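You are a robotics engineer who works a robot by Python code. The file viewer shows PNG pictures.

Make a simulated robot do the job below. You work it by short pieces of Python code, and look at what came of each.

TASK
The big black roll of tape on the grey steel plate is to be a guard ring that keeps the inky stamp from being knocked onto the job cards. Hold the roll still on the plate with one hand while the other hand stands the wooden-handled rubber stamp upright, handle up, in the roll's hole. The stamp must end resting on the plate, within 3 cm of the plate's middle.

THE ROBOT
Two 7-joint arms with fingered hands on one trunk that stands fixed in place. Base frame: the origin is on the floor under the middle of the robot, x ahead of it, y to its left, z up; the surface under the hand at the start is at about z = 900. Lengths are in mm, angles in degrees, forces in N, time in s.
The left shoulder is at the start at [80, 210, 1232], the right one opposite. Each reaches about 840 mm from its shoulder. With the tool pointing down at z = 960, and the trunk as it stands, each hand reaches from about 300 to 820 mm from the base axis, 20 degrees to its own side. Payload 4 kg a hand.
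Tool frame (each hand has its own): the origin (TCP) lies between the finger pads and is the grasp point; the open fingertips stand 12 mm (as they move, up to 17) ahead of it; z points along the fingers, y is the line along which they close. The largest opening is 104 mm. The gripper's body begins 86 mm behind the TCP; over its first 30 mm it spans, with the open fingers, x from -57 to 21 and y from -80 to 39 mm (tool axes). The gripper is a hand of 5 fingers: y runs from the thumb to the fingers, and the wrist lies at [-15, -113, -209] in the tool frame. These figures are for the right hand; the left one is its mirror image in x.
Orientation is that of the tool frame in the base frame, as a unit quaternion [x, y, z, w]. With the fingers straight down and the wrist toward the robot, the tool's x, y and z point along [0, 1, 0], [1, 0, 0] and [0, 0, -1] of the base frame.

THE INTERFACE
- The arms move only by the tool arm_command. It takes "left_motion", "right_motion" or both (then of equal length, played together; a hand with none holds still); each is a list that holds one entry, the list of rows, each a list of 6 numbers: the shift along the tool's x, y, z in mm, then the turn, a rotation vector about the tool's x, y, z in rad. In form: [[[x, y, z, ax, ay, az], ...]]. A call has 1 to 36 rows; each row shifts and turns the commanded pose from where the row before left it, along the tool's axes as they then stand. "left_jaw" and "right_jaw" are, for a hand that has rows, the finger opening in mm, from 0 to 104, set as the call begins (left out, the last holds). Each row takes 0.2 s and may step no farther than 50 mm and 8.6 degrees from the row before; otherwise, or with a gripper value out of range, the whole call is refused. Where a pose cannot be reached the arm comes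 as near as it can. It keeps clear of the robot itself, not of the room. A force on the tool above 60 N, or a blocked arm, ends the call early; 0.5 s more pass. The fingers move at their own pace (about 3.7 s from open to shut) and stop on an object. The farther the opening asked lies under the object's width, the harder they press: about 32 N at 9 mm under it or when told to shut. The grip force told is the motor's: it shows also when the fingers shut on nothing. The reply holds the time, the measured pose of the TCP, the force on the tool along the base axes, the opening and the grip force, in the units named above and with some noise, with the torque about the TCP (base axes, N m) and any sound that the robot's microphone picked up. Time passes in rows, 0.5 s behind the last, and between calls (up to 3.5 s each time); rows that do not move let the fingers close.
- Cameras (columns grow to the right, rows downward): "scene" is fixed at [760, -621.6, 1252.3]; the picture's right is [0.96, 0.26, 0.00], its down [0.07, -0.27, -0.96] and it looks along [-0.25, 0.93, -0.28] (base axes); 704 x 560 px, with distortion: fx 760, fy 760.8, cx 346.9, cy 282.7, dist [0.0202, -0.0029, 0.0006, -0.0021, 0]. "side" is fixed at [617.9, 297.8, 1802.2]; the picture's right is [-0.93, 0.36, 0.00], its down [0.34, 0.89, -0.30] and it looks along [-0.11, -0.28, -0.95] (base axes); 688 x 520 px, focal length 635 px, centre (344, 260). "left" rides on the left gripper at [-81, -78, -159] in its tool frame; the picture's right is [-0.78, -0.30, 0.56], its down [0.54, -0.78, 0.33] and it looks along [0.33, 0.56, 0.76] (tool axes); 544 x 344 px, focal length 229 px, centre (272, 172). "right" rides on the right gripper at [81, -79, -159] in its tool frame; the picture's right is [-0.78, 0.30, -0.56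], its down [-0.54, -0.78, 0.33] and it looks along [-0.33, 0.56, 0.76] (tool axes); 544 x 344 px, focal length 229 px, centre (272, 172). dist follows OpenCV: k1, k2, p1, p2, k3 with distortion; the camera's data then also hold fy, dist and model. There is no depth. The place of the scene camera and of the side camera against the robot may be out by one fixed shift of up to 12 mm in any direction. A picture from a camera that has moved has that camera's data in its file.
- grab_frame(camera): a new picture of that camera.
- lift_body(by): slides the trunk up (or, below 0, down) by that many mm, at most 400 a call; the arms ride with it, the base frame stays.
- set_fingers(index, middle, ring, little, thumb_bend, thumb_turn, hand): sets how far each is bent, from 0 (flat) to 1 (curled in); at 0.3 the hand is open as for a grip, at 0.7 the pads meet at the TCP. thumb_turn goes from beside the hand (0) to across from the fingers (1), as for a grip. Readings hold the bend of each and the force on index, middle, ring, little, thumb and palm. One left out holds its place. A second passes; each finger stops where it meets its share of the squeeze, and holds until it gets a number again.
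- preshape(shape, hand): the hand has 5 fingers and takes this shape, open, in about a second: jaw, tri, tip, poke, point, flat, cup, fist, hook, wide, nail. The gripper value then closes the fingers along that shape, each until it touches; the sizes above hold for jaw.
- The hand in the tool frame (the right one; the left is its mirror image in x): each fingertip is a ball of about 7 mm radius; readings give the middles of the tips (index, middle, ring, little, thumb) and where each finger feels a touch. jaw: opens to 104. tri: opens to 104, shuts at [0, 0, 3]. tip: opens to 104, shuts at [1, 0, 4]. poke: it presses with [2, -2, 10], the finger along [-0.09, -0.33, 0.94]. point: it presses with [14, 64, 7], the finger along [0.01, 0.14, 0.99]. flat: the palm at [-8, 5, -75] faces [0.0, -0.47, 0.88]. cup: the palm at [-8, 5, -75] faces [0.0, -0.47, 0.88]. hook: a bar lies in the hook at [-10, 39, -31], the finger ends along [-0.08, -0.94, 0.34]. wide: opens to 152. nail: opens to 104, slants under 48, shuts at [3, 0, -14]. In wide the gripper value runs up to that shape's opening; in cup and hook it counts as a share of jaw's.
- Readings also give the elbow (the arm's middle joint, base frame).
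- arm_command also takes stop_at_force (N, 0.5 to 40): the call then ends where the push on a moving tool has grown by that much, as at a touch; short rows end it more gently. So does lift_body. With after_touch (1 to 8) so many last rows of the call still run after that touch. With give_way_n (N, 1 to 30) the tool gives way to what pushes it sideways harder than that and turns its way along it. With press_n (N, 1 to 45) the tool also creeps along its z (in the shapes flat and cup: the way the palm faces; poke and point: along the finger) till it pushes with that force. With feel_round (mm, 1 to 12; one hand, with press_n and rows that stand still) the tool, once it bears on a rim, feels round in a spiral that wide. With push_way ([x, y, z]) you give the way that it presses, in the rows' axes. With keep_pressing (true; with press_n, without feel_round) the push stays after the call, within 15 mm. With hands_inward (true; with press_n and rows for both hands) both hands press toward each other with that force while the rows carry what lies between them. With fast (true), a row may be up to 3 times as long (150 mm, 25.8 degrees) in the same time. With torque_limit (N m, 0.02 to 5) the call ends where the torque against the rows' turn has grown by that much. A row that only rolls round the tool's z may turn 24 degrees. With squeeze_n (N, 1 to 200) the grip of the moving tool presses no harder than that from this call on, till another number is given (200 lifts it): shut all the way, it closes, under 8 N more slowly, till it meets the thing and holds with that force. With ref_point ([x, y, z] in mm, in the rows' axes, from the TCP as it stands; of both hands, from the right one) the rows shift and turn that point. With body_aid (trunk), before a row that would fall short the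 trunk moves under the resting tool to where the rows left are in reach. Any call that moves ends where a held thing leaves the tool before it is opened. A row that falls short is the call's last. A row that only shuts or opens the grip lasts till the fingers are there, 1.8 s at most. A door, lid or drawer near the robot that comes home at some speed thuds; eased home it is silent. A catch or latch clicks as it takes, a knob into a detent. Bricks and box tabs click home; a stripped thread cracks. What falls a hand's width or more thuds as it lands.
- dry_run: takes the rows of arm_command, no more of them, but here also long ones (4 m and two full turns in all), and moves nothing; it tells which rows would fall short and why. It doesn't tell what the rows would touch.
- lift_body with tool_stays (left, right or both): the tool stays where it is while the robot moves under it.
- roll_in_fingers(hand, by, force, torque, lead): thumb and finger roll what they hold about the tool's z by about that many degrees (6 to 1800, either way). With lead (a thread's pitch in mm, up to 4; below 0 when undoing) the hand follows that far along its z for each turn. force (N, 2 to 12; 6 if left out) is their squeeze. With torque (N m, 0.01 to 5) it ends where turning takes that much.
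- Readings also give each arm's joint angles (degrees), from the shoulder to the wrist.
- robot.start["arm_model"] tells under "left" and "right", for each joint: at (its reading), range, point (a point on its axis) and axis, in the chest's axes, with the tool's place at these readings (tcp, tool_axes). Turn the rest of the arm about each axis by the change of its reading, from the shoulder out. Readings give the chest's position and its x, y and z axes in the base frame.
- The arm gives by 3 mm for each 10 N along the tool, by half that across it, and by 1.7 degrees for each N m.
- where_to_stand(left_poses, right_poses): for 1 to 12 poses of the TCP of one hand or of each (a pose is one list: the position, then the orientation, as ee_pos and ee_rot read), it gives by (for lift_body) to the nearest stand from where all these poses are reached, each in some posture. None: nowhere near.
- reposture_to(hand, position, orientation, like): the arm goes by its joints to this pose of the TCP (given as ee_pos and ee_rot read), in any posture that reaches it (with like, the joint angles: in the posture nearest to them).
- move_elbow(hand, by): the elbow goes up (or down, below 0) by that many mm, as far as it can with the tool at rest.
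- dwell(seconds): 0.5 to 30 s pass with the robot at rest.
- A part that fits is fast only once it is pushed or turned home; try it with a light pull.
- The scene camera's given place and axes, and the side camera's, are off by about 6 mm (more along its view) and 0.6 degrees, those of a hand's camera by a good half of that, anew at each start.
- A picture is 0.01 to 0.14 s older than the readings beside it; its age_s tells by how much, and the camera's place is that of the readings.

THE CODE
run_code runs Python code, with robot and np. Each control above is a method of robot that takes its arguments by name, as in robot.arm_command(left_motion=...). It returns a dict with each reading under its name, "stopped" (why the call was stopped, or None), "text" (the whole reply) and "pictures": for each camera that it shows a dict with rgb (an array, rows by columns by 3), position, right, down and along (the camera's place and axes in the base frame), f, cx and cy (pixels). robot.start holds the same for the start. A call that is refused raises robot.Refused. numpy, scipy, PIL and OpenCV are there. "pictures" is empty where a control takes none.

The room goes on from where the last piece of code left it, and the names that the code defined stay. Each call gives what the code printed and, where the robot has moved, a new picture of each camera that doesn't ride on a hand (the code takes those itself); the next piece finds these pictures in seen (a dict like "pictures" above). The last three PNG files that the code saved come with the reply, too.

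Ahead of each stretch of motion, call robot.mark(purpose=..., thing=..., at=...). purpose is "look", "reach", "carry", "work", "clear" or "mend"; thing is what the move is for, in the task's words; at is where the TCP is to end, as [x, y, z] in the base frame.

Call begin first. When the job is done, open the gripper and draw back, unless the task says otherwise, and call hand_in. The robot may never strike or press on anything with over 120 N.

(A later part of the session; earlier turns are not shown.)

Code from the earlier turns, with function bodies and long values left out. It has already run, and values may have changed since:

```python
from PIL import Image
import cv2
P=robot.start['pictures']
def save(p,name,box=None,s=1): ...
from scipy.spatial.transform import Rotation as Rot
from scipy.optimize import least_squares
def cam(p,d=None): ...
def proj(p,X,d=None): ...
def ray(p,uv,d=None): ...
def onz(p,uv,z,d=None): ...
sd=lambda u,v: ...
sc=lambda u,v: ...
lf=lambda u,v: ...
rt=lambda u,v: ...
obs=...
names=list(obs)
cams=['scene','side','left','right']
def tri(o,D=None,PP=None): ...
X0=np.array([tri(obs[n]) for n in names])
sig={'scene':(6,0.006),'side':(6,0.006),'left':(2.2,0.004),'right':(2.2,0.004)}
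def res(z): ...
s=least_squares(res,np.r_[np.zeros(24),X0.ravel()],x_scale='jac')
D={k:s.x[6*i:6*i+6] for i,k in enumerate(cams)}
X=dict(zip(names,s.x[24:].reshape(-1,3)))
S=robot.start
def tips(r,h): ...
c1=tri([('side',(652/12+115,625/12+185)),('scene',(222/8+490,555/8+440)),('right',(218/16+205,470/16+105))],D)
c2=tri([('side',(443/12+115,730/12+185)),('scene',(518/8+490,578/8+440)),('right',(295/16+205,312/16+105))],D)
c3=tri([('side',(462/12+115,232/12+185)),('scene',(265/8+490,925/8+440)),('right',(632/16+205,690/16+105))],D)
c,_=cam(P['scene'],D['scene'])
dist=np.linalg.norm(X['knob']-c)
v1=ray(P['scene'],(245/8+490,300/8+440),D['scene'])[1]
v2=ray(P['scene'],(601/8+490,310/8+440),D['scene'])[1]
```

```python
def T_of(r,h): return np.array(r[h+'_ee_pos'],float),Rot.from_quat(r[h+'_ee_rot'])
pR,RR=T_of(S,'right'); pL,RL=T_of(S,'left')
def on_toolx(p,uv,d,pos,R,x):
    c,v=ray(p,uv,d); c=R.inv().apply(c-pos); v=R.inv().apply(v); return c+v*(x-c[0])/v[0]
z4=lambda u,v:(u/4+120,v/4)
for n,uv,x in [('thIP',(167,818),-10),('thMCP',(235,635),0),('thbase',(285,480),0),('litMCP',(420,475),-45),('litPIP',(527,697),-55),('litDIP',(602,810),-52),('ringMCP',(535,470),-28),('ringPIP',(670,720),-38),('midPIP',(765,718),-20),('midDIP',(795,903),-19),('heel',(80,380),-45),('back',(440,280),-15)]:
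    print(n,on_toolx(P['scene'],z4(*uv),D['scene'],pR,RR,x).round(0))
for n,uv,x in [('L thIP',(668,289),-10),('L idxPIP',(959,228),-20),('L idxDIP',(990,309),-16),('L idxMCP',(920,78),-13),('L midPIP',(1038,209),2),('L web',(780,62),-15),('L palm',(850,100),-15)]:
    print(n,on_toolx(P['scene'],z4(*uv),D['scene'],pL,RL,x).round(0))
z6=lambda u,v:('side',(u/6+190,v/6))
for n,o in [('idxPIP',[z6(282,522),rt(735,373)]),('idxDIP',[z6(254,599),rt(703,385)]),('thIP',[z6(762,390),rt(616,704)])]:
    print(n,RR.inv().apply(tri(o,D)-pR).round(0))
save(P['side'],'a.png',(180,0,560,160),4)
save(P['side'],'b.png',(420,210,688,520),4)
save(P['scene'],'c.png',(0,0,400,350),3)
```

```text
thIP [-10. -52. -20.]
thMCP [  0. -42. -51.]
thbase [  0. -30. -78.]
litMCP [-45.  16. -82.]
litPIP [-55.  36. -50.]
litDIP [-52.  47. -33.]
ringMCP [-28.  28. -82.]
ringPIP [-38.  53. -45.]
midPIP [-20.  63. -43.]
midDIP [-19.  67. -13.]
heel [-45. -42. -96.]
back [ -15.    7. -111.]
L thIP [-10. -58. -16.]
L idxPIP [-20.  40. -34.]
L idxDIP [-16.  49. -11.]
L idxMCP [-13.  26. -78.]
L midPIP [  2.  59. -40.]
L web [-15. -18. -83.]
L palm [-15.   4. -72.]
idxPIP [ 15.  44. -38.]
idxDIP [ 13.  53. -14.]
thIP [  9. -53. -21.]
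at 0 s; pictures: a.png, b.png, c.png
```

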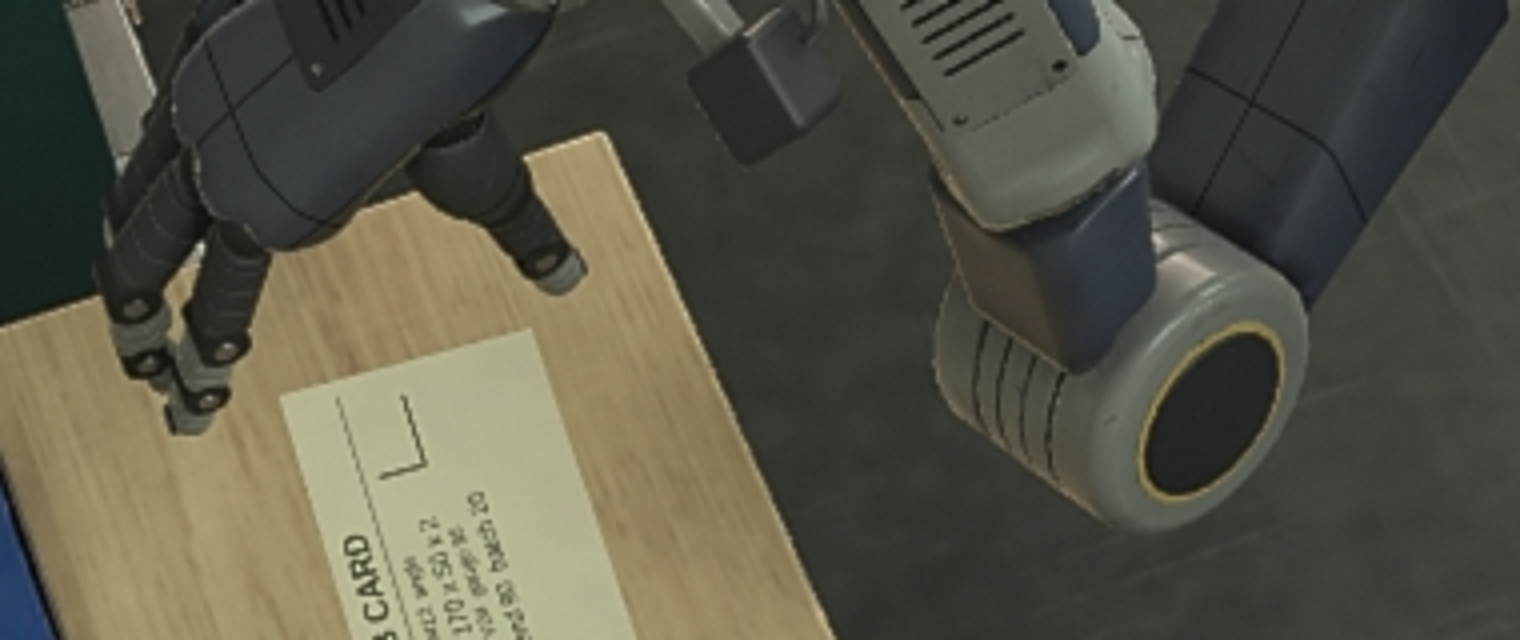

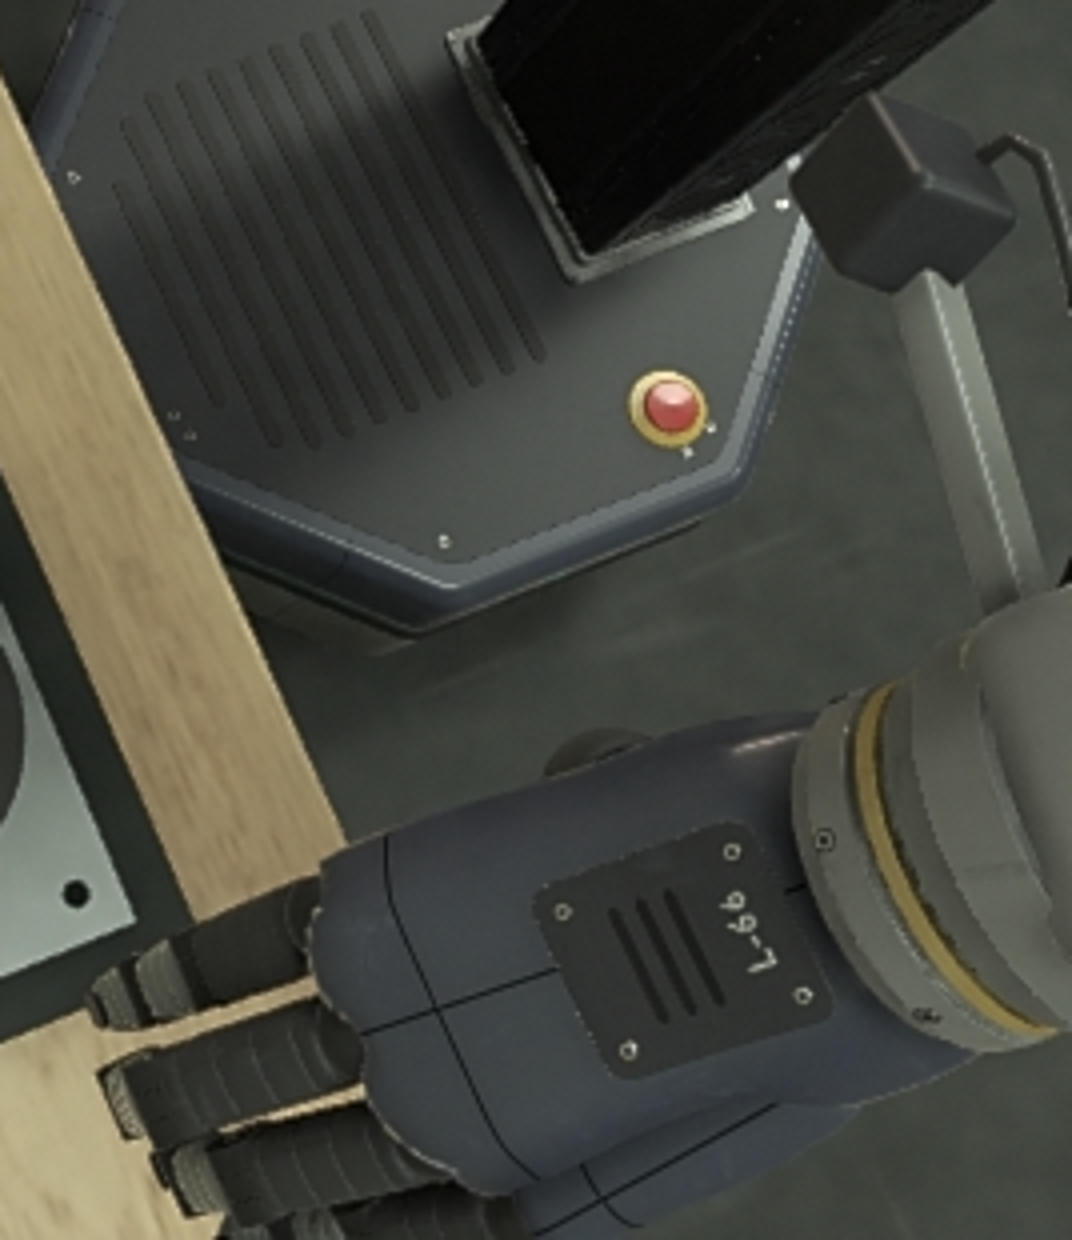

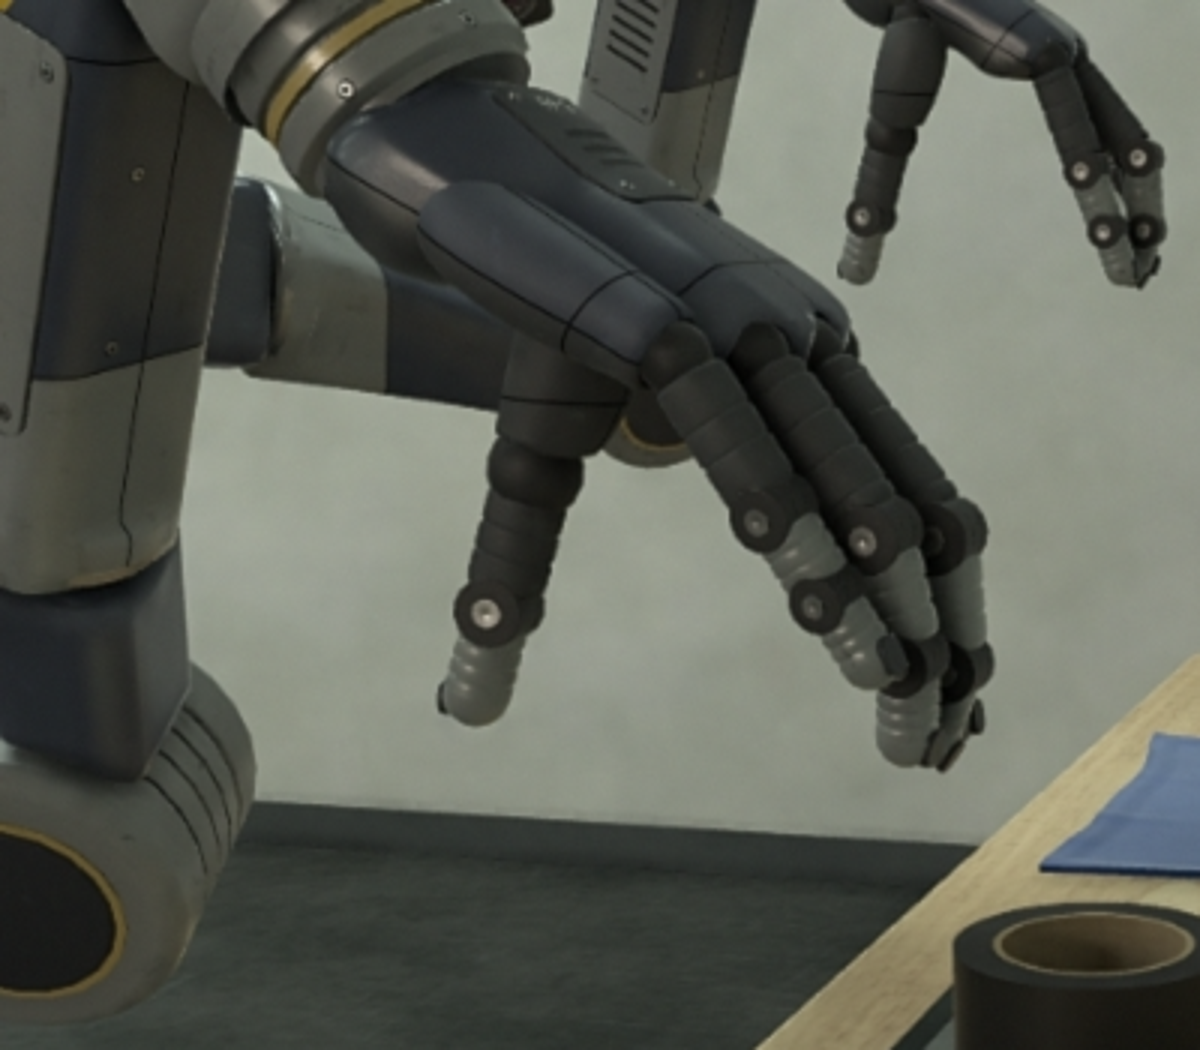

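```python
def chain(pts,rs,step=3):
    out=[]
    for (a,ra),(b,rb) in zip(zip(pts[:-1],rs[:-1]),zip(pts[1:],rs[1:])):
        a=np.array(a,float);b=np.array(b,float);n=max(2,int(np.linalg.norm(b-a)/step))
        for t in np.linspace(0,1,n): out.append(np.r_[a+(b-a)*t,ra+(rb-ra)*t])
    return np.array(out)
def hand(gap,left=False,tri_=False):
    d=(gap-104)/2; H={}
    H['thumb']=chain([(0,-28,-90),(0,-42+.4*d,-51),(0,-53-.75*d,-21),(0,-59-d,2)],[15,11,9,7.5])
    H['thumb']=chain([(0,-28,-90),(0,-42-.4*d,-51),(0,-53-.75*d,-21),(0,-59-d,2)],[15,11,9,7.5])
    k=.5 if d>0 else .15
    H['index']=chain([(10,27,-79),(8,44+k*d,-37),(7,52+.7*d,-13),(6,59+d,3)],[10,9.5,8.5,7.5])
    H['middle']=chain([(-9,33,-82),(-10,61+k*d,-42),(-11,64+.7*d,-13),(-11,59+d,4)],[10,9.5,8.5,7.5])
    if not tri_:
        H['ring']=chain([(-28,28,-82),(-29,53+k*d,-45),(-28,59+.7*d,-17),(-28,60+d,0)],[10,9.5,8.5,7.5])
        H['little']=chain([(-45,16,-82),(-46,36+k*d,-50),(-44,47+.7*d,-33),(-43,57+d,-19)],[10,9.5,8.5,7.5])
    H['palm']=np.vstack([chain([(x,18,-86),(x*.7-4,-55,-122)],[14,18]) for x in (9,-8,-26,-44)])
    H['wrist']=chain([(-15,-65,-140),(-15,-113,-209)],[42,48])
    H['cam']=np.vstack([chain([(84,-84,-166),(86,-87,-170)],[22,22]),chain([(84,-84,-166),(0,-90,-170)],[8,8])])
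    if left:
        for k in H: H[k][:,0]*=-1
    return H
def place(H,p,R): return {k:np.c_[R.apply(v[:,:3])+p,v[:,3]] for k,v in H.items()}
def clear(A,B):
    o=[]
    for a,u in A.items():
        for b,v in B.items():
            o.append(((np.linalg.norm(u[:,None,:3]-v[None,:,:3],axis=2)-u[:,None,3]-v[None,:,3]).min().round(1),a,b))
    return sorted(o)[:2]
R0=Rot.from_matrix(np.array([[0,1,0],[1,0,0],[0,0,-1]]).T)
def ori(yaw,pitch=0,roll=0):
    # pitch>0: fingers point forward; roll>0: fingers point to the left
    return Rot.from_euler('z',yaw,degrees=True)*Rot.from_euler('x',roll,degrees=True)*Rot.from_euler('y',-pitch,degrees=True)*R0
RC=np.array([535.3,230.3])
def rolldist(A):
    o={}
    for k,v in A.items():
        r=np.linalg.norm(v[:,:2]-RC,axis=1); dr=np.maximum(r-57.5,38-r); dz=v[:,2]-954
        d=np.where((dr>0)&(dz>0),np.hypot(dr,dz),np.maximum(dr,dz))-v[:,3]
        if k not in('cam','wrist'): o[k]=round(d.min(),1)
    return o
for t in (30,35,40):
  for back in (0,8):
    Rl=ori(0,0,-t); pl=np.r_[RC+[0,back],943]
    A=place(hand(115,True),pl,Rl)
    print('t',t,'back',back,'low',min((v[:,2]-v[:,3]).min() for v in A.values()).round(0),rolldist(A))
    for a in (30,45,60):
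      for pi,ro in ((0,0),(15,0),(25,0),(15,12)):
        Rr=ori(a,pi,ro); pr=np.r_[RC,971]-Rr.apply([-2,0,2])
        B=place(hand(48,False,True),pr,Rr)
        print('    ',a,pi,ro,[(float(c[0]),c[1],c[2]) for c in clear(A,B)],float(rolldist(B)['thumb']))
```

```text
t 30 back 0 low 922.0 {'thumb': np.float64(-5.9), 'index': np.float64(-7.4), 'middle': np.float64(-0.1), 'ring': np.float64(4.7), 'little': np.float64(8.2), 'palm': np.float64(34.7)}
     30 0 0 [(-18.2, 'index', 'index'), (-16.4, 'index', 'middle')] 10.9
     30 15 0 [(-10.7, 'palm', 'index'), (-10.0, 'index', 'middle')] 4.5
     30 25 0 [(-5.7, 'palm', 'index'), (-4.9, 'index', 'middle')] 3.1
     30 15 12 [(-7.8, 'index', 'middle'), (-5.2, 'index', 'index')] 4.9
     45 0 0 [(-21.1, 'palm', 'index'), (-11.4, 'index', 'index')] 10.9
     45 15 0 [(-16.8, 'index', 'middle'), (-13.5, 'palm', 'index')] 4.5
     45 25 0 [(-11.0, 'index', 'middle'), (-6.7, 'palm', 'index')] 3.1
     45 15 12 [(-15.8, 'index', 'middle'), (-7.9, 'palm', 'index')] 4.9
     60 0 0 [(-21.2, 'palm', 'index'), (-14.1, 'middle', 'middle')] 10.9
     60 15 0 [(-16.9, 'index', 'middle'), (-12.7, 'palm', 'index')] 4.5
     60 25 0 [(-12.5, 'index', 'middle'), (-10.9, 'palm', 'middle')] 3.1
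     60 15 12 [(-16.2, 'index', 'middle'), (-12.0, 'palm', 'index')] 4.9
t 30 back 8 low 922.0 {'thumb': np.float64(-4.6), 'index': np.float64(-7.3), 'middle': np.float64(1.3), 'ring': np.float64(8.0), 'little': np.float64(14.6), 'palm': np.float64(39.3)}
     30 0 0 [(-12.8, 'index', 'index'), (-11.5, 'cam', 'cam')] 10.9
     30 15 0 [(-2.9, 'palm', 'index'), (-2.8, 'index', 'middle')] 4.5
     30 25 0 [(2.0, 'palm', 'index'), (2.1, 'index', 'middle')] 3.1
     30 15 12 [(-0.8, 'index', 'middle'), (0.8, 'index', 'index')] 4.9
     45 0 0 [(-17.7, 'index', 'middle'), (-13.6, 'palm', 'index')] 10.9
     45 15 0 [(-10.1, 'index', 'middle'), (-6.4, 'palm', 'index')] 4.5
     45 25 0 [(-4.0, 'index', 'middle'), (1.0, 'palm', 'index')] 3.1
     45 15 12 [(-8.8, 'index', 'middle'), (-0.2, 'index', 'index')] 4.9
     60 0 0 [(-14.5, 'palm', 'index'), (-11.3, 'index', 'middle')] 10.9
     60 15 0 [(-13.6, 'index', 'middle'), (-8.6, 'palm', 'middle')] 4.5
     60 25 0 [(-6.7, 'index', 'middle'), (-3.5, 'palm', 'middle')] 3.1
     60 15 12 [(-14.2, 'index', 'middle'), (-4.3, 'palm', 'index')] 4.9
t 35 back 0 low 919.0 {'thumb': np.float64(-6.1), 'index': np.float64(-7.4), 'middle': np.float64(-0.2), 'ring': np.float64(4.4), 'little': np.float64(8.8), 'palm': np.float64(31.3)}
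     30 0 0 [(-14.1, 'index', 'index'), (-13.8, 'cam', 'cam')] 10.9
     30 15 0 [(-5.7, 'index', 'middle'), (-4.3, 'palm', 'index')] 4.5
     30 25 0 [(-0.8, 'index', 'middle'), (0.7, 'palm', 'index')] 3.1
     30 15 12 [(-4.2, 'index', 'middle'), (-1.3, 'index', 'index')] 4.9
     45 0 0 [(-15.2, 'index', 'middle'), (-15.2, 'palm', 'index')] 10.9
     45 15 0 [(-12.6, 'index', 'middle'), (-7.8, 'palm', 'index')] 4.5
     45 25 0 [(-6.1, 'index', 'middle'), (-0.3, 'palm', 'index')] 3.1
     45 15 12 [(-11.4, 'index', 'middle'), (-1.8, 'index', 'index')] 4.9
     60 0 0 [(-16.4, 'palm', 'index'), (-10.2, 'index', 'middle')] 10.9
     60 15 0 [(-14.8, 'index', 'middle'), (-9.1, 'palm', 'middle')] 4.5
     60 25 0 [(-8.5, 'index', 'middle'), (-4.6, 'palm', 'middle')] 3.1
     60 15 12 [(-16.2, 'index', 'middle'), (-5.6, 'palm', 'index')] 4.9
t 35 back 8 low 919.0 {'thumb': np.float64(-4.6), 'index': np.float64(-7.2), 'middle': np.float64(1.2), 'ring': np.float64(7.4), 'little': np.float64(14.9), 'palm': np.float64(36.2)}
     30 0 0 [(-14.2, 'cam', 'cam'), (-7.2, 'index', 'index')] 10.9
     30 15 0 [(1.2, 'index', 'middle'), (2.5, 'index', 'index')] 4.5
     30 25 0 [(5.3, 'index', 'index'), (5.9, 'index', 'middle')] 3.1
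     30 15 12 [(2.6, 'index', 'middle'), (3.5, 'index', 'index')] 4.9
     45 0 0 [(-14.4, 'index', 'middle'), (-8.3, 'index', 'index')] 10.9
     45 15 0 [(-5.7, 'index', 'middle'), (-0.1, 'palm', 'index')] 4.5
     45 25 0 [(0.7, 'index', 'middle'), (7.2, 'palm', 'index')] 3.1
     45 15 12 [(-4.5, 'index', 'middle'), (4.1, 'index', 'index')] 4.9
     60 0 0 [(-17.0, 'index', 'middle'), (-9.3, 'palm', 'index')] 10.9
     60 15 0 [(-8.7, 'index', 'middle'), (-3.0, 'palm', 'middle')] 4.5
     60 25 0 [(-2.7, 'index', 'middle'), (3.0, 'palm', 'middle')] 3.1
     60 15 12 [(-9.8, 'index', 'middle'), (2.3, 'palm', 'index')] 4.9
t 40 back 0 low 918.0 {'thumb': np.float64(-6.1), 'index': np.float64(-7.4), 'middle': np.float64(-0.2), 'ring': np.float64(3.9), 'little': np.float64(8.8), 'palm': np.float64(28.6)}
     30 0 0 [(-11.5, 'cam', 'cam'), (-9.7, 'index', 'middle')] 10.9
     30 15 0 [(-1.8, 'index', 'middle'), (0.7, 'index', 'index')] 4.5
     30 25 0 [(2.8, 'index', 'middle'), (3.3, 'index', 'index')] 3.1
     30 15 12 [(-0.8, 'index', 'middle'), (1.2, 'index', 'index')] 4.9
     45 0 0 [(-16.8, 'index', 'middle'), (-9.6, 'index', 'index')] 10.9
     45 15 0 [(-7.9, 'index', 'middle'), (-1.3, 'palm', 'index')] 4.5
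     45 25 0 [(-1.7, 'index', 'middle'), (5.5, 'palm', 'index')] 3.1
     45 15 12 [(-7.3, 'index', 'middle'), (2.2, 'index', 'index')] 4.9
     60 0 0 [(-15.8, 'index', 'middle'), (-11.8, 'palm', 'index')] 10.9
     60 15 0 [(-10.5, 'index', 'middle'), (-3.8, 'palm', 'middle')] 4.5
     60 25 0 [(-4.5, 'index', 'middle'), (1.7, 'palm', 'middle')] 3.1
     60 15 12 [(-11.8, 'index', 'middle'), (0.8, 'palm', 'index')] 4.9
t 40 back 8 low 918.0 {'thumb': np.float64(-4.4), 'index': np.float64(-7.1), 'middle': np.float64(1.0), 'ring': np.float64(6.8), 'little': np.float64(14.9), 'palm': np.float64(33.1)}
     30 0 0 [(-8.0, 'cam', 'cam'), (-3.0, 'index', 'middle')] 10.9
     30 15 0 [(4.8, 'index', 'middle'), (5.5, 'index', 'index')] 4.5
     30 25 0 [(6.6, 'index', 'index'), (9.1, 'index', 'middle')] 3.1
     30 15 12 [(5.4, 'index', 'index'), (5.6, 'index', 'middle')] 4.9
     45 0 0 [(-10.3, 'index', 'middle'), (-3.6, 'index', 'index')] 10.9
     45 15 0 [(-1.2, 'index', 'middle'), (6.5, 'palm', 'index')] 4.5
     45 25 0 [(4.6, 'index', 'middle'), (10.0, 'index', 'index')] 3.1
     45 15 12 [(-0.7, 'index', 'middle'), (7.4, 'index', 'index')] 4.9
     60 0 0 [(-15.1, 'index', 'middle'), (-4.7, 'palm', 'index')] 10.9
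     60 15 0 [(-4.6, 'index', 'middle'), (3.3, 'palm', 'middle')] 4.5
     60 25 0 [(1.9, 'index', 'middle'), (9.4, 'palm', 'middle')] 3.1
     60 15 12 [(-5.8, 'index', 'middle'), (8.7, 'palm', 'index')] 4.9
at 0 s; pictures: none, as the robot has not moved
```

```python
for t,z in ((28,945),(35,943),(40,942)):
  for lp in (0,8):
    Rl=ori(0,lp,-(90-t)); pl=np.r_[RC+[2,2],z]
    A=place(hand(124,True),pl,Rl)
    print('t',t,'lp',lp,'low',min((v[:,2]-v[:,3]).min() for v in A.values()).round(0),{k:float(v) for k,v in rolldist(A).items()})
    for a in (30,45,60):
      for pi,ro in ((0,0),(10,0),(20,0)):
        Rr=ori(a,pi,ro); pr=np.r_[RC,971]-Rr.apply([-2,0,2])
        B=place(hand(48,False,True),pr,Rr)
        print('    ',a,pi,ro,[(float(c[0]),c[1],c[2]) for c in clear(A,B)],float(rolldist(B)['thumb']))
```

```text
t 28 lp 0 low 908.0 {'thumb': -4.5, 'index': -3.1, 'middle': 6.1, 'ring': 8.1, 'little': 10.3, 'palm': 21.8}
     30 0 0 [(6.5, 'index', 'middle'), (10.4, 'index', 'index')] 10.9
     30 10 0 [(11.7, 'index', 'index'), (12.0, 'index', 'middle')] 6.3
     30 20 0 [(13.6, 'index', 'index'), (15.8, 'index', 'middle')] 3.4
     45 0 0 [(1.9, 'index', 'middle'), (12.6, 'index', 'index')] 10.9
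     45 10 0 [(8.4, 'index', 'middle'), (14.6, 'index', 'index')] 6.3
     45 20 0 [(13.1, 'index', 'middle'), (15.9, 'index', 'index')] 3.4
     60 0 0 [(0.3, 'index', 'middle'), (13.8, 'palm', 'middle')] 10.9
     60 10 0 [(6.8, 'index', 'middle'), (19.5, 'index', 'index')] 6.3
     60 20 0 [(12.2, 'index', 'middle'), (20.4, 'index', 'index')] 3.4
t 28 lp 8 low 913.0 {'thumb': -5.3, 'index': -0.6, 'middle': 6.9, 'ring': 9.2, 'little': 11.3, 'palm': 21.7}
     30 0 0 [(6.5, 'index', 'middle'), (8.3, 'index', 'index')] 10.9
     30 10 0 [(9.7, 'index', 'index'), (11.7, 'index', 'middle')] 6.3
     30 20 0 [(11.4, 'index', 'index'), (15.5, 'index', 'middle')] 3.4
     45 0 0 [(1.3, 'index', 'middle'), (9.3, 'index', 'index')] 10.9
     45 10 0 [(7.4, 'index', 'middle'), (11.4, 'index', 'index')] 6.3
     45 20 0 [(12.0, 'index', 'middle'), (12.6, 'index', 'index')] 3.4
     60 0 0 [(-1.9, 'index', 'middle'), (12.0, 'index', 'index')] 10.9
     60 10 0 [(4.8, 'index', 'middle'), (15.2, 'index', 'index')] 6.3
     60 20 0 [(10.1, 'index', 'middle'), (16.2, 'index', 'index')] 3.4
t 35 lp 0 low 911.0 {'thumb': -4.8, 'index': -3.8, 'middle': 6.2, 'ring': 8.8, 'little': 12.0, 'palm': 22.4}
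     30 0 0 [(3.6, 'index', 'middle'), (7.2, 'index', 'index')] 10.9
     30 10 0 [(9.2, 'index', 'middle'), (9.7, 'index', 'index')] 6.3
     30 20 0 [(10.9, 'index', 'index'), (13.5, 'index', 'middle')] 3.4
     45 0 0 [(-2.1, 'index', 'middle'), (8.0, 'index', 'index')] 10.9
     45 10 0 [(4.5, 'index', 'middle'), (12.4, 'index', 'index')] 6.3
     45 20 0 [(9.9, 'index', 'middle'), (13.4, 'index', 'index')] 3.4
     60 0 0 [(-4.1, 'index', 'middle'), (6.4, 'palm', 'middle')] 10.9
     60 10 0 [(1.9, 'index', 'middle'), (12.4, 'palm', 'middle')] 6.3
     60 20 0 [(8.3, 'index', 'middle'), (17.9, 'palm', 'middle')] 3.4
t 35 lp 8 low 916.0 {'thumb': -5.7, 'index': -1.3, 'middle': 7.1, 'ring': 10.0, 'little': 12.8, 'palm': 22.3}
     30 0 0 [(3.4, 'index', 'middle'), (4.7, 'index', 'index')] 10.9
     30 10 0 [(7.0, 'index', 'index'), (8.6, 'index', 'middle')] 6.3
     30 20 0 [(8.2, 'index', 'index'), (12.8, 'index', 'middle')] 3.4
     45 0 0 [(-2.9, 'index', 'middle'), (4.4, 'index', 'index')] 10.9
     45 10 0 [(3.4, 'index', 'middle'), (8.6, 'index', 'index')] 6.3
     45 20 0 [(8.5, 'index', 'middle'), (9.7, 'index', 'index')] 3.4
     60 0 0 [(-6.5, 'index', 'middle'), (6.4, 'index', 'index')] 10.9
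     60 10 0 [(-0.2, 'index', 'middle'), (12.2, 'index', 'index')] 6.3
     60 20 0 [(5.9, 'index', 'middle'), (13.5, 'index', 'index')] 3.4
t 40 lp 0 low 913.0 {'thumb': -5.0, 'index': -4.2, 'middle': 6.3, 'ring': 9.4, 'little': 12.9, 'palm': 23.6}
     30 0 0 [(0.8, 'index', 'middle'), (3.7, 'index', 'index')] 10.9
     30 10 0 [(6.4, 'index', 'middle'), (7.8, 'index', 'index')] 6.3
     30 20 0 [(8.9, 'index', 'index'), (11.1, 'index', 'middle')] 3.4
     45 0 0 [(-5.3, 'index', 'middle'), (3.8, 'index', 'index')] 10.9
     45 10 0 [(1.1, 'index', 'middle'), (10.2, 'index', 'index')] 6.3
     45 20 0 [(6.9, 'index', 'middle'), (11.8, 'index', 'index')] 3.4
     60 0 0 [(-8.2, 'index', 'middle'), (1.1, 'palm', 'middle')] 10.9
     60 10 0 [(-1.9, 'index', 'middle'), (6.6, 'palm', 'middle')] 6.3
     60 20 0 [(4.6, 'index', 'middle'), (12.4, 'palm', 'middle')] 3.4
t 40 lp 8 low 919.0 {'thumb': -5.9, 'index': -1.6, 'middle': 7.1, 'ring': 10.3, 'little': 13.4, 'palm': 23.7}
     30 0 0 [(0.6, 'index', 'middle'), (1.1, 'index', 'index')] 10.9
     30 10 0 [(4.7, 'index', 'index'), (5.9, 'index', 'middle')] 6.3
     30 20 0 [(6.0, 'index', 'index'), (10.3, 'index', 'middle')] 3.4
     45 0 0 [(-6.4, 'index', 'middle'), (0.1, 'index', 'index')] 10.9
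     45 10 0 [(-0.1, 'index', 'middle'), (5.9, 'index', 'index')] 6.3
     45 20 0 [(5.3, 'index', 'middle'), (7.8, 'index', 'index')] 3.4
     60 0 0 [(-10.5, 'index', 'middle'), (1.1, 'palm', 'index')] 10.9
     60 10 0 [(-4.5, 'index', 'middle'), (8.2, 'palm', 'index')] 6.3
     60 20 0 [(2.1, 'index', 'middle'), (11.7, 'index', 'index')] 3.4
at 0 s; pictures: none, as the robot has not moved
```

```python
Rl=ori(0,2,-54); pl=np.r_[RC+[0,5],941]
A=place(hand(120,True),pl,Rl)
print('low',min((v[:,2]-v[:,3]).min() for v in A.values()).round(0),{k:float(v) for k,v in rolldist(A).items()})
for a in (0,15,30):
  for pi,ro in ((10,15),(10,25),(15,20),(5,25)):
    Rr=ori(a,pi,ro); pr=np.r_[RC,971]-Rr.apply([-2,0,2])
    B=place(hand(48,False,False),pr,Rr)
    print('    ',a,pi,ro,[(float(c[0]),c[1],c[2]) for c in clear(A,B)],clear({'c':A['cam']},{'c':B['cam']})[0][0],{k:float(v) for k,v in rolldist(B).items()})
def rows_from(p0,R0_,poses):
    rows=[];p,R=np.array(p0,float),R0_
    for q,Q in poses:
        rows.append([float(x) for x in np.r_[R.inv().apply(np.array(q)-p),(R.inv()*Q).as_rotvec()]]); p,R=np.array(q,float),Q
    return rows
KN=np.array([757.2,-119.7,965.])
Rg=ori(-10,10,20); Rp=ori(20,10,20)
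lrows=rows_from(pL,RL,[(pl+[0,50,60],Rl),(pl,Rl),(pl,Rl),(pl,Rl),(pl,Rl)])
rrows=rows_from(pR,RR,[(KN+[0,0,70],Rg),(KN,Rg),(KN+[0,0,90],Rg),(np.r_[RC,1050],Rp),(np.r_[RC,972],Rp)])
d=robot.dry_run(left_motion=[lrows],right_motion=[rrows]); print(d)
```

```text
low 911.0 {'thumb': -4.1, 'index': -6.7, 'middle': 2.9, 'ring': 6.9, 'little': 12.3, 'palm': 24.0}
     0 10 15 [(12.9, 'index', 'index'), (13.8, 'cam', 'cam')] 13.8 {'thumb': 6.8, 'index': 16.7, 'middle': 11.3, 'ring': 10.0, 'little': 23.7, 'palm': 79.1}
     0 10 25 [(14.1, 'index', 'index'), (18.8, 'thumb', 'thumb')] 41.3 {'thumb': 7.3, 'index': 17.8, 'middle': 9.7, 'ring': 5.3, 'little': 15.5, 'palm': 68.7}
     0 15 20 [(15.4, 'index', 'index'), (18.2, 'thumb', 'thumb')] 25.2 {'thumb': 5.2, 'index': 19.9, 'middle': 13.0, 'ring': 10.2, 'little': 21.6, 'palm': 73.8}
     0 5 25 [(12.2, 'index', 'index'), (19.8, 'index', 'middle')] 46.6 {'thumb': 9.4, 'index': 15.3, 'middle': 7.5, 'ring': 2.8, 'little': 13.4, 'palm': 68.3}
     15 10 15 [(9.4, 'index', 'index'), (15.4, 'index', 'middle')] 41.9 {'thumb': 6.8, 'index': 16.7, 'middle': 11.3, 'ring': 10.0, 'little': 23.7, 'palm': 79.1}
     15 10 25 [(10.3, 'index', 'index'), (14.9, 'index', 'middle')] 68.1 {'thumb': 7.3, 'index': 17.8, 'middle': 9.7, 'ring': 5.3, 'little': 15.5, 'palm': 68.7}
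     15 15 20 [(11.5, 'index', 'index'), (16.8, 'index', 'middle')] 55.9 {'thumb': 5.2, 'index': 19.9, 'middle': 13.0, 'ring': 10.2, 'little': 21.6, 'palm': 73.8}
     15 5 25 [(8.9, 'index', 'index'), (13.1, 'index', 'middle')] 69.7 {'thumb': 9.4, 'index': 15.3, 'middle': 7.5, 'ring': 2.8, 'little': 13.4, 'palm': 68.3}
     30 10 15 [(8.4, 'index', 'index'), (9.6, 'index', 'middle')] 70.5 {'thumb': 6.8, 'index': 16.7, 'middle': 11.3, 'ring': 10.0, 'little': 23.7, 'palm': 79.1}
     30 10 25 [(8.7, 'index', 'index'), (9.1, 'index', 'middle')] 93.6 {'thumb': 7.3, 'index': 17.8, 'middle': 9.7, 'ring': 5.3, 'little': 15.5, 'palm': 68.7}
     30 15 20 [(9.6, 'index', 'index'), (11.3, 'index', 'middle')] 85.2 {'thumb': 5.2, 'index': 19.9, 'middle': 13.0, 'ring': 10.2, 'little': 21.6, 'palm': 73.8}
     30 5 25 [(6.7, 'index', 'middle'), (8.0, 'index', 'index')] 92.3 {'thumb': 9.4, 'index': 15.3, 'middle': 7.5, 'ring': 2.8, 'little': 13.4, 'palm': 68.3}
{'stopped': None, 'text': 'every row is in reach\nleft fingertips at the last pose, as now bent (base frame): [[592.0, 231.0, 947.0], [593.0, 240.0, 932.0], [594.0, 253.0, 921.0], [591.0, 277.0, 920.0], [475.0, 232.0, 940.0]]\nright fingertips at the last pose, as now bent (base frame): [[588.0, 252.0, 981.0], [594.0, 238.0, 975.0], [599.0, 221.0, 973.0], [601.0, 200.0, 985.0], [479.0, 214.0, 961.0]]', 'every row is in reach': '', 'left fingertips at the last pose, as now bent (base frame)': [[592.0, 231.0, 947.0], [593.0, 240.0, 932.0], [594.0, 253.0, 921.0], [591.0, 277.0, 920.0], [475.0, 232.0, 940.0]], 'right fingertips at the last pose, as now bent (base frame)': [[588.0, 252.0, 981.0], [594.0, 238.0, 975.0], [599.0, 221.0, 973.0], [601.0, 200.0, 985.0], [479.0, 214.0, 961.0]], 'pictures': {}}
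at 0 s; pictures: scene, side
```

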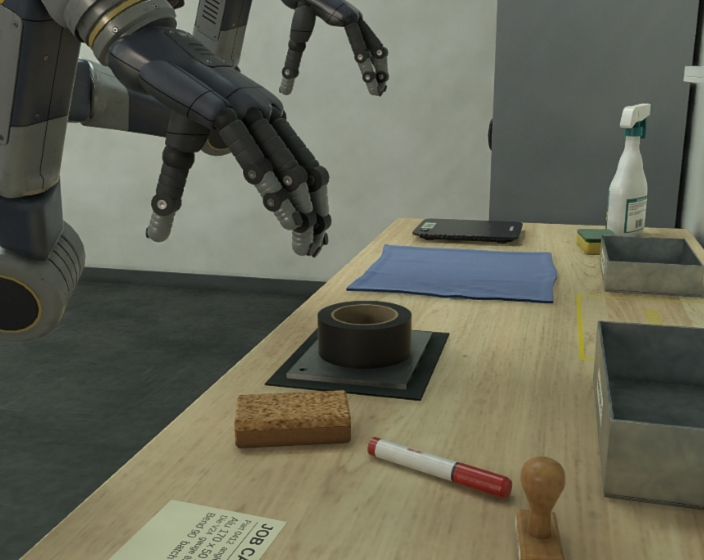

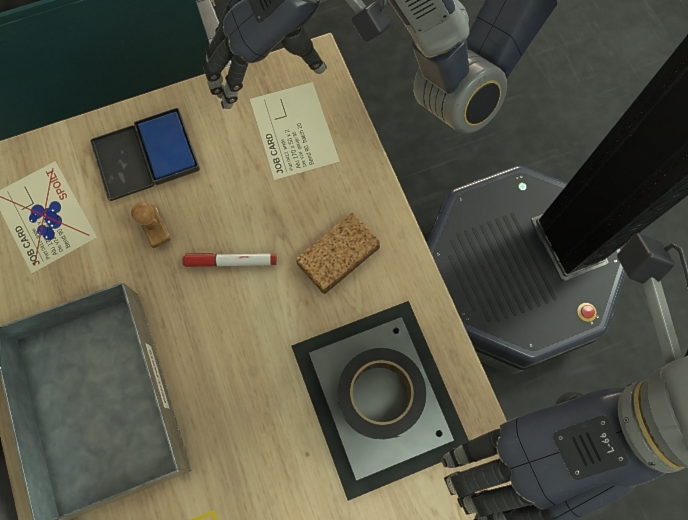

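```python
from scipy.spatial.transform import Slerp
from scipy.special import comb
last=S
def bez(C,u):
    C=np.array(C,float);n=len(C)-1
    return sum(comb(n,i)*(1-u[:,None])**(n-i)*u[:,None]**i*C[i] for i in range(n+1))
def path(h,ctrl,R1,n,rot_span=(0,1),base=None):
    p0,Ra=base or T_of(last,h)
    u=np.linspace(0,1,400); Q=bez([p0]+list(ctrl),u); L=np.r_[0,np.cumsum(np.linalg.norm(np.diff(Q,axis=0),axis=1))]
    t=np.arange(1,n+1)/n; s_=t*t*(3-2*t)
    pts=np.stack([np.interp(s_*L[-1],L,Q[:,i]) for i in range(3)],1)
    sl=Slerp([0,1],Rot.concatenate([Ra,R1])); w=np.clip((s_-rot_span[0])/(rot_span[1]-rot_span[0]),0,1)
    poses=[(pts[i],sl(w[i])) for i in range(n)]
    rows=rows_from(p0,Ra,poses); a=np.array(rows)
    assert np.linalg.norm(a[:,:3],axis=1).max()<50 and np.degrees(np.linalg.norm(a[:,3:],axis=1).max())<8.6
    return rows,poses
def show(r,h):
    print('stopped',r['stopped'],'t',r['time_s'])
    for k in ['ee_pos','ee_rot','force','moment','finger_gap','finger_force','shape','bend','finger forces','fingertips','joint angles','elbow']: print(' ',h,k,r.get(h+'_'+k))
    for k in r:
        if k not in S and k!='text': print('  *',k,r[k])
Rl=ori(0,2,-56); pl=np.r_[RC+[1,3],942]
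pre=pl-Rl.apply([0,0,60])
robot.mark(purpose='reach',thing='roll of tape',at=[float(x) for x in pl])
last=robot.preshape(shape='wide',hand='left'); show(last,'left')
rows,poses=path('left',[pre-Rl.apply([0,0,70])+[0,0,25],pre],Rl,14)
last=robot.arm_command(left_motion=[rows],left_jaw=152); show(last,'left')
print(last['pictures'].keys())
PL1=robot.grab_frame(camera='left')['pictures']['left']; save(PL1,'a.png',None,2.5)
```

```text
stopped None t 0.9
  left ee_pos [467.7, 329.4, 1222.6]
  left ee_rot [0.707, 0.708, -0.002, -0.001]
  left force [-0.3, 0.3, 0.3]
  left moment [0.01, 0.02, -0.03]
  left finger_gap 150.7
  left finger_force 0.1
  left shape wide
  left bend [0.15, 0.17, 0.16, 0.04, 0.0, 1.0]
  left finger forces [0.0, 0.0, 0.1, 0.0, 0.0, 0.0]
  left fingertips [[-6.7, 82.2, -12.6], [10.9, 81.8, -11.4], [27.5, 79.8, -13.4], [44.9, 73.1, -34.2], [-0.3, -83.8, -14.3]]
  left joint angles [55.2, 83.1, -32.2, 98.1, 65.1, -115.5, 21.7]
  left elbow [239.6, 458.2, 1179.9]
stopped None t 4.7
  left ee_pos [534.2, 282.9, 975.5]
  left ee_rot [0.619, 0.629, -0.32, 0.344]
  left force [-0.5, -0.4, 0.5]
  left moment [0.01, 0.01, -0.04]
  left finger_gap 151.5
  left finger_force 0.0
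  left shape wide
  left bend [0.14, 0.16, 0.13, 0.0, 0.0, 1.0]
  left finger forces [0.0, 0.1, 0.0, 0.0, 0.0, 0.1]
  left fingertips [[-5.9, 82.6, -13.6], [10.8, 82.5, -13.6], [27.2, 83.9, -17.5], [46.4, 78.4, -38.3], [-0.4, -83.8, -14.3]]
  left joint angles [62.3, 36.0, -39.4, 77.9, 81.4, -77.9, 1.2]
  left elbow [147.9, 361.5, 981.8]
  * left joints allow a turn about the tool's z of [80.0, -140.0]
dict_keys([])
at 5 s; pictures: scene, side, a.png
```

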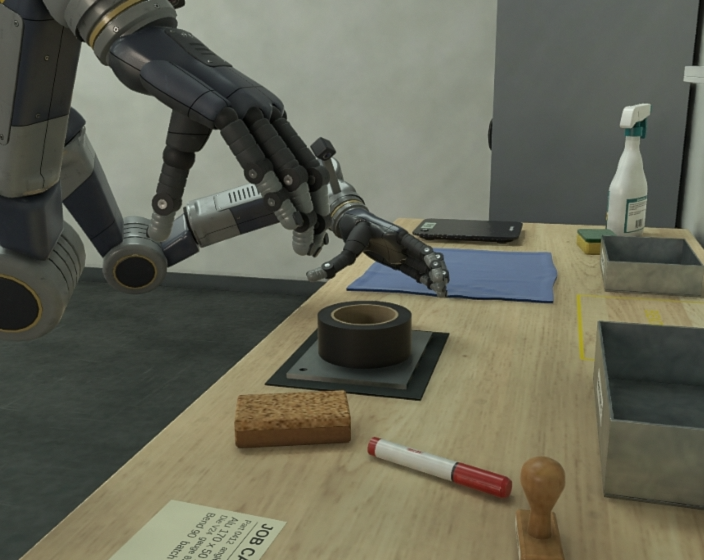

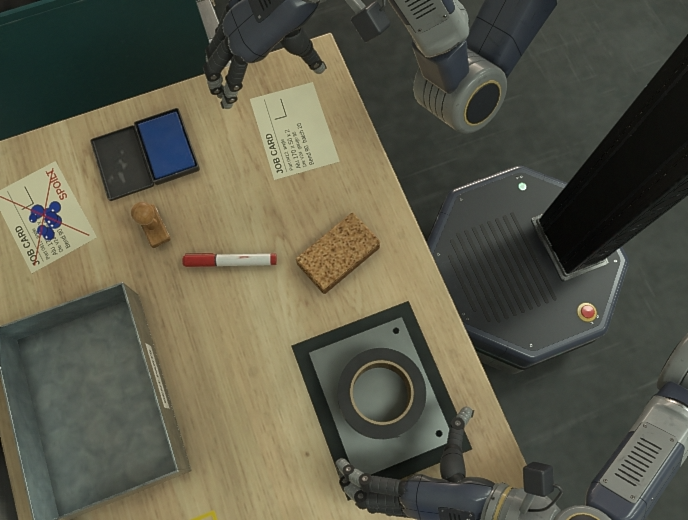

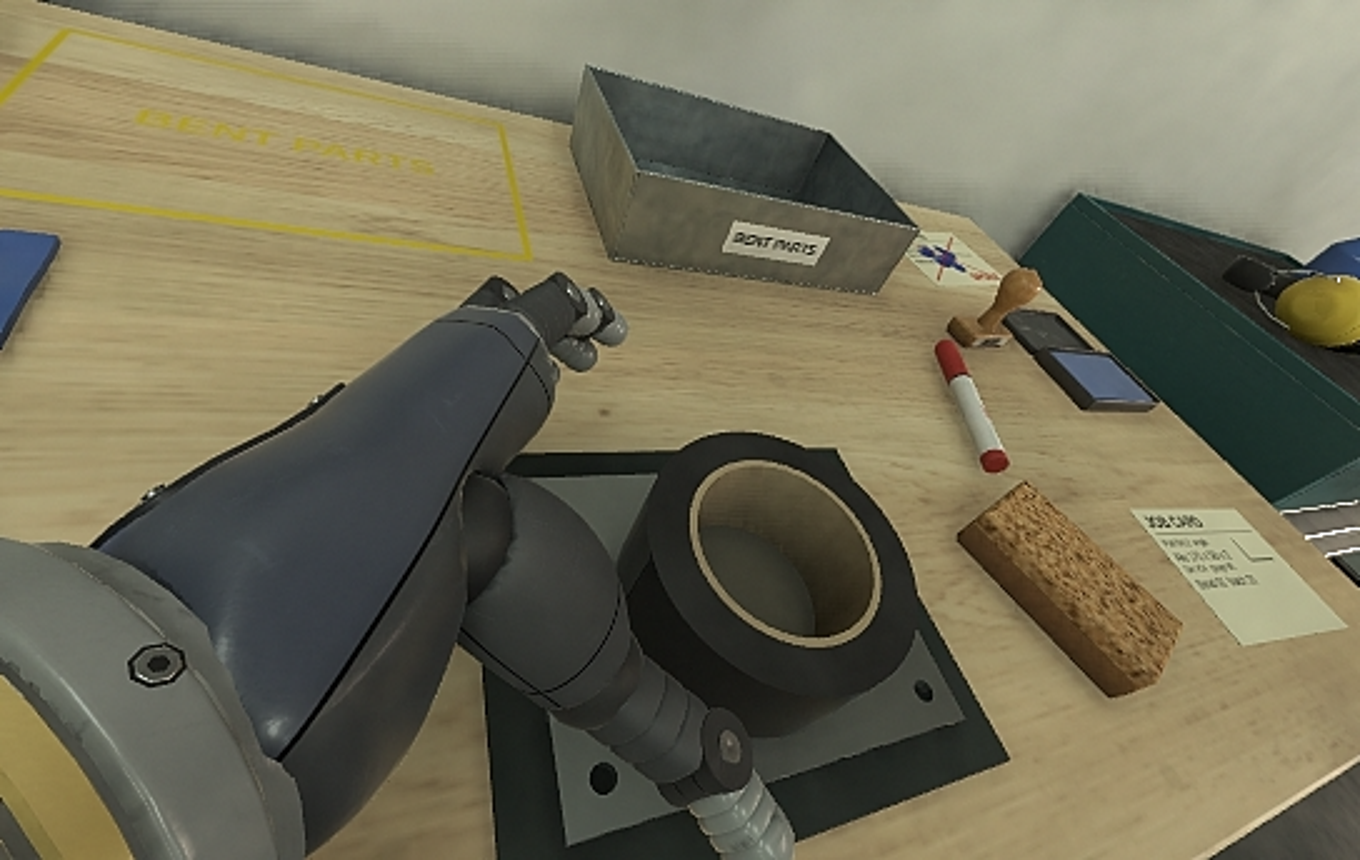

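```python
from PIL import ImageDraw
PP=dict(P); PP['left1']=PL1
l1=lambda u,v:('left1',(u/2.5,v/2.5))
for n,uv in [('matA',(1010,760)),('matB',(836,448)),('pa',(965,720)),('pd',(567,846)),('h1',(923,691)),('h2',(603,779)),('binT',(918,230)),('binB',(877,294)),('binT2',(637,168)),('card',(1130,509)),('knob',(1021,286))]:
    print(n,(proj(PL1,X[n],D['left'])[0]*2.5-uv).round(1)); obs[n].append(l1(*uv))
def key(k): return k.rstrip('0123456789')
def ba():
    global D,X
    names=list(obs)
    def res(z):
        D={k:z[6*i:6*i+6] for i,k in enumerate(cams)}; Xs=z[24:].reshape(-1,3); r=[]
        for n,x in zip(names,Xs):
            for k,uv in obs[n]: r+=list((proj(PP[k],x,D[key(k)])[0]-uv)/0.5)
        for k in cams: r+=list(D[k][:3]/sig[k][0])+list(D[k][3:]/sig[k][1])
        return np.array(r)
    s=least_squares(res,np.r_[np.concatenate([D[k] for k in cams]),np.concatenate([X[n] for n in names])],x_scale='jac')
    D={k:s.x[6*i:6*i+6] for i,k in enumerate(cams)}; X=dict(zip(names,s.x[24:].reshape(-1,3)))
    print(s.cost)
    for k in cams: print(k,D[k][:3].round(1),np.degrees(D[k][3:]).round(2))
    for n in names: print(n,X[n].round(1))
ba()
def circ(c,r,z,n=48):
    a=np.linspace(0,2*np.pi,n); return np.c_[c[0]+r*np.cos(a),c[1]+r*np.sin(a),np.full(n,z)]
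def over(p,d,name,box,s,sets):
    im=Image.fromarray(np.asarray(p['rgb']).astype(np.uint8)).crop(box); im=im.resize((int(im.width*s),int(im.height*s)),Image.BICUBIC); dr=ImageDraw.Draw(im)
    for Q in sets:
        for u,v in (proj(p,Q,d)-box[:2])*s: dr.ellipse([u-2,v-2,u+2,v+2],fill=(0,255,0))
    im.save(name)
c=X['roll']
sets=[circ(c,38,c[2]),circ(c,57.5,c[2]),circ(c,57.5,X['h1'][2])]
over(PL1,D['left'],'a.png',(230,160,390,310),6,sets)
over(seen['side'],D['side'],'b.png',(320,330,500,520),5,sets+[tips(last,'left')])
over(seen['scene'],D['scene'],'c.png',(290,220,470,380),5,sets+[tips(last,'left')])
```

```text
matA [-5.5 -3.6]
matB [-0.9 -0.7]
pa [-4.2 -4.1]
pd [ 3.7 -5.9]
h1 [-2.3 -2.7]
h2 [ 4.4 -3.9]
binT [ 3.1 -4.9]
binB [-1.  -2.3]
binT2 [1.5 0.3]
card [-1.1 -3.4]
knob [ 0.6 -4.7]
33.308979645032416
scene [-9.6  8.7 -1.5] [-0.56  0.24 -0.45]
side [ 1.3 -4.7 12.3] [-0.12 -0.22 -0.3 ]
left [-0.4  3.1  1.9] [-0.2  -0.31 -0.05]
right [ 0.8 -2.4  1.2] [ 0.13 -0.08 -0.33]
matA [445.  120.  899.7]
matB [624.6 119.9 900.9]
matC [624.5 339.6 900.8]
pa [464.6 139.8 906.5]
pb [605.1 139.8 907.5]
pc [604.8 319.8 908. ]
pd [465.2 320.5 904.9]
h1 [479.8 154.9 907.1]
h2 [480.3 305.5 905.7]
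roll [534.9 229.3 955.3]
knob [ 754.8 -120.1  961.5]
binT [806.2 -28.3 969.1]
binB [806.  -30.3 900.3]
binT2 [806.7 228.1 969.4]
card [ 561.7 -131.4  899.6]
at 5 s; pictures: a.png, b.png, c.png
```

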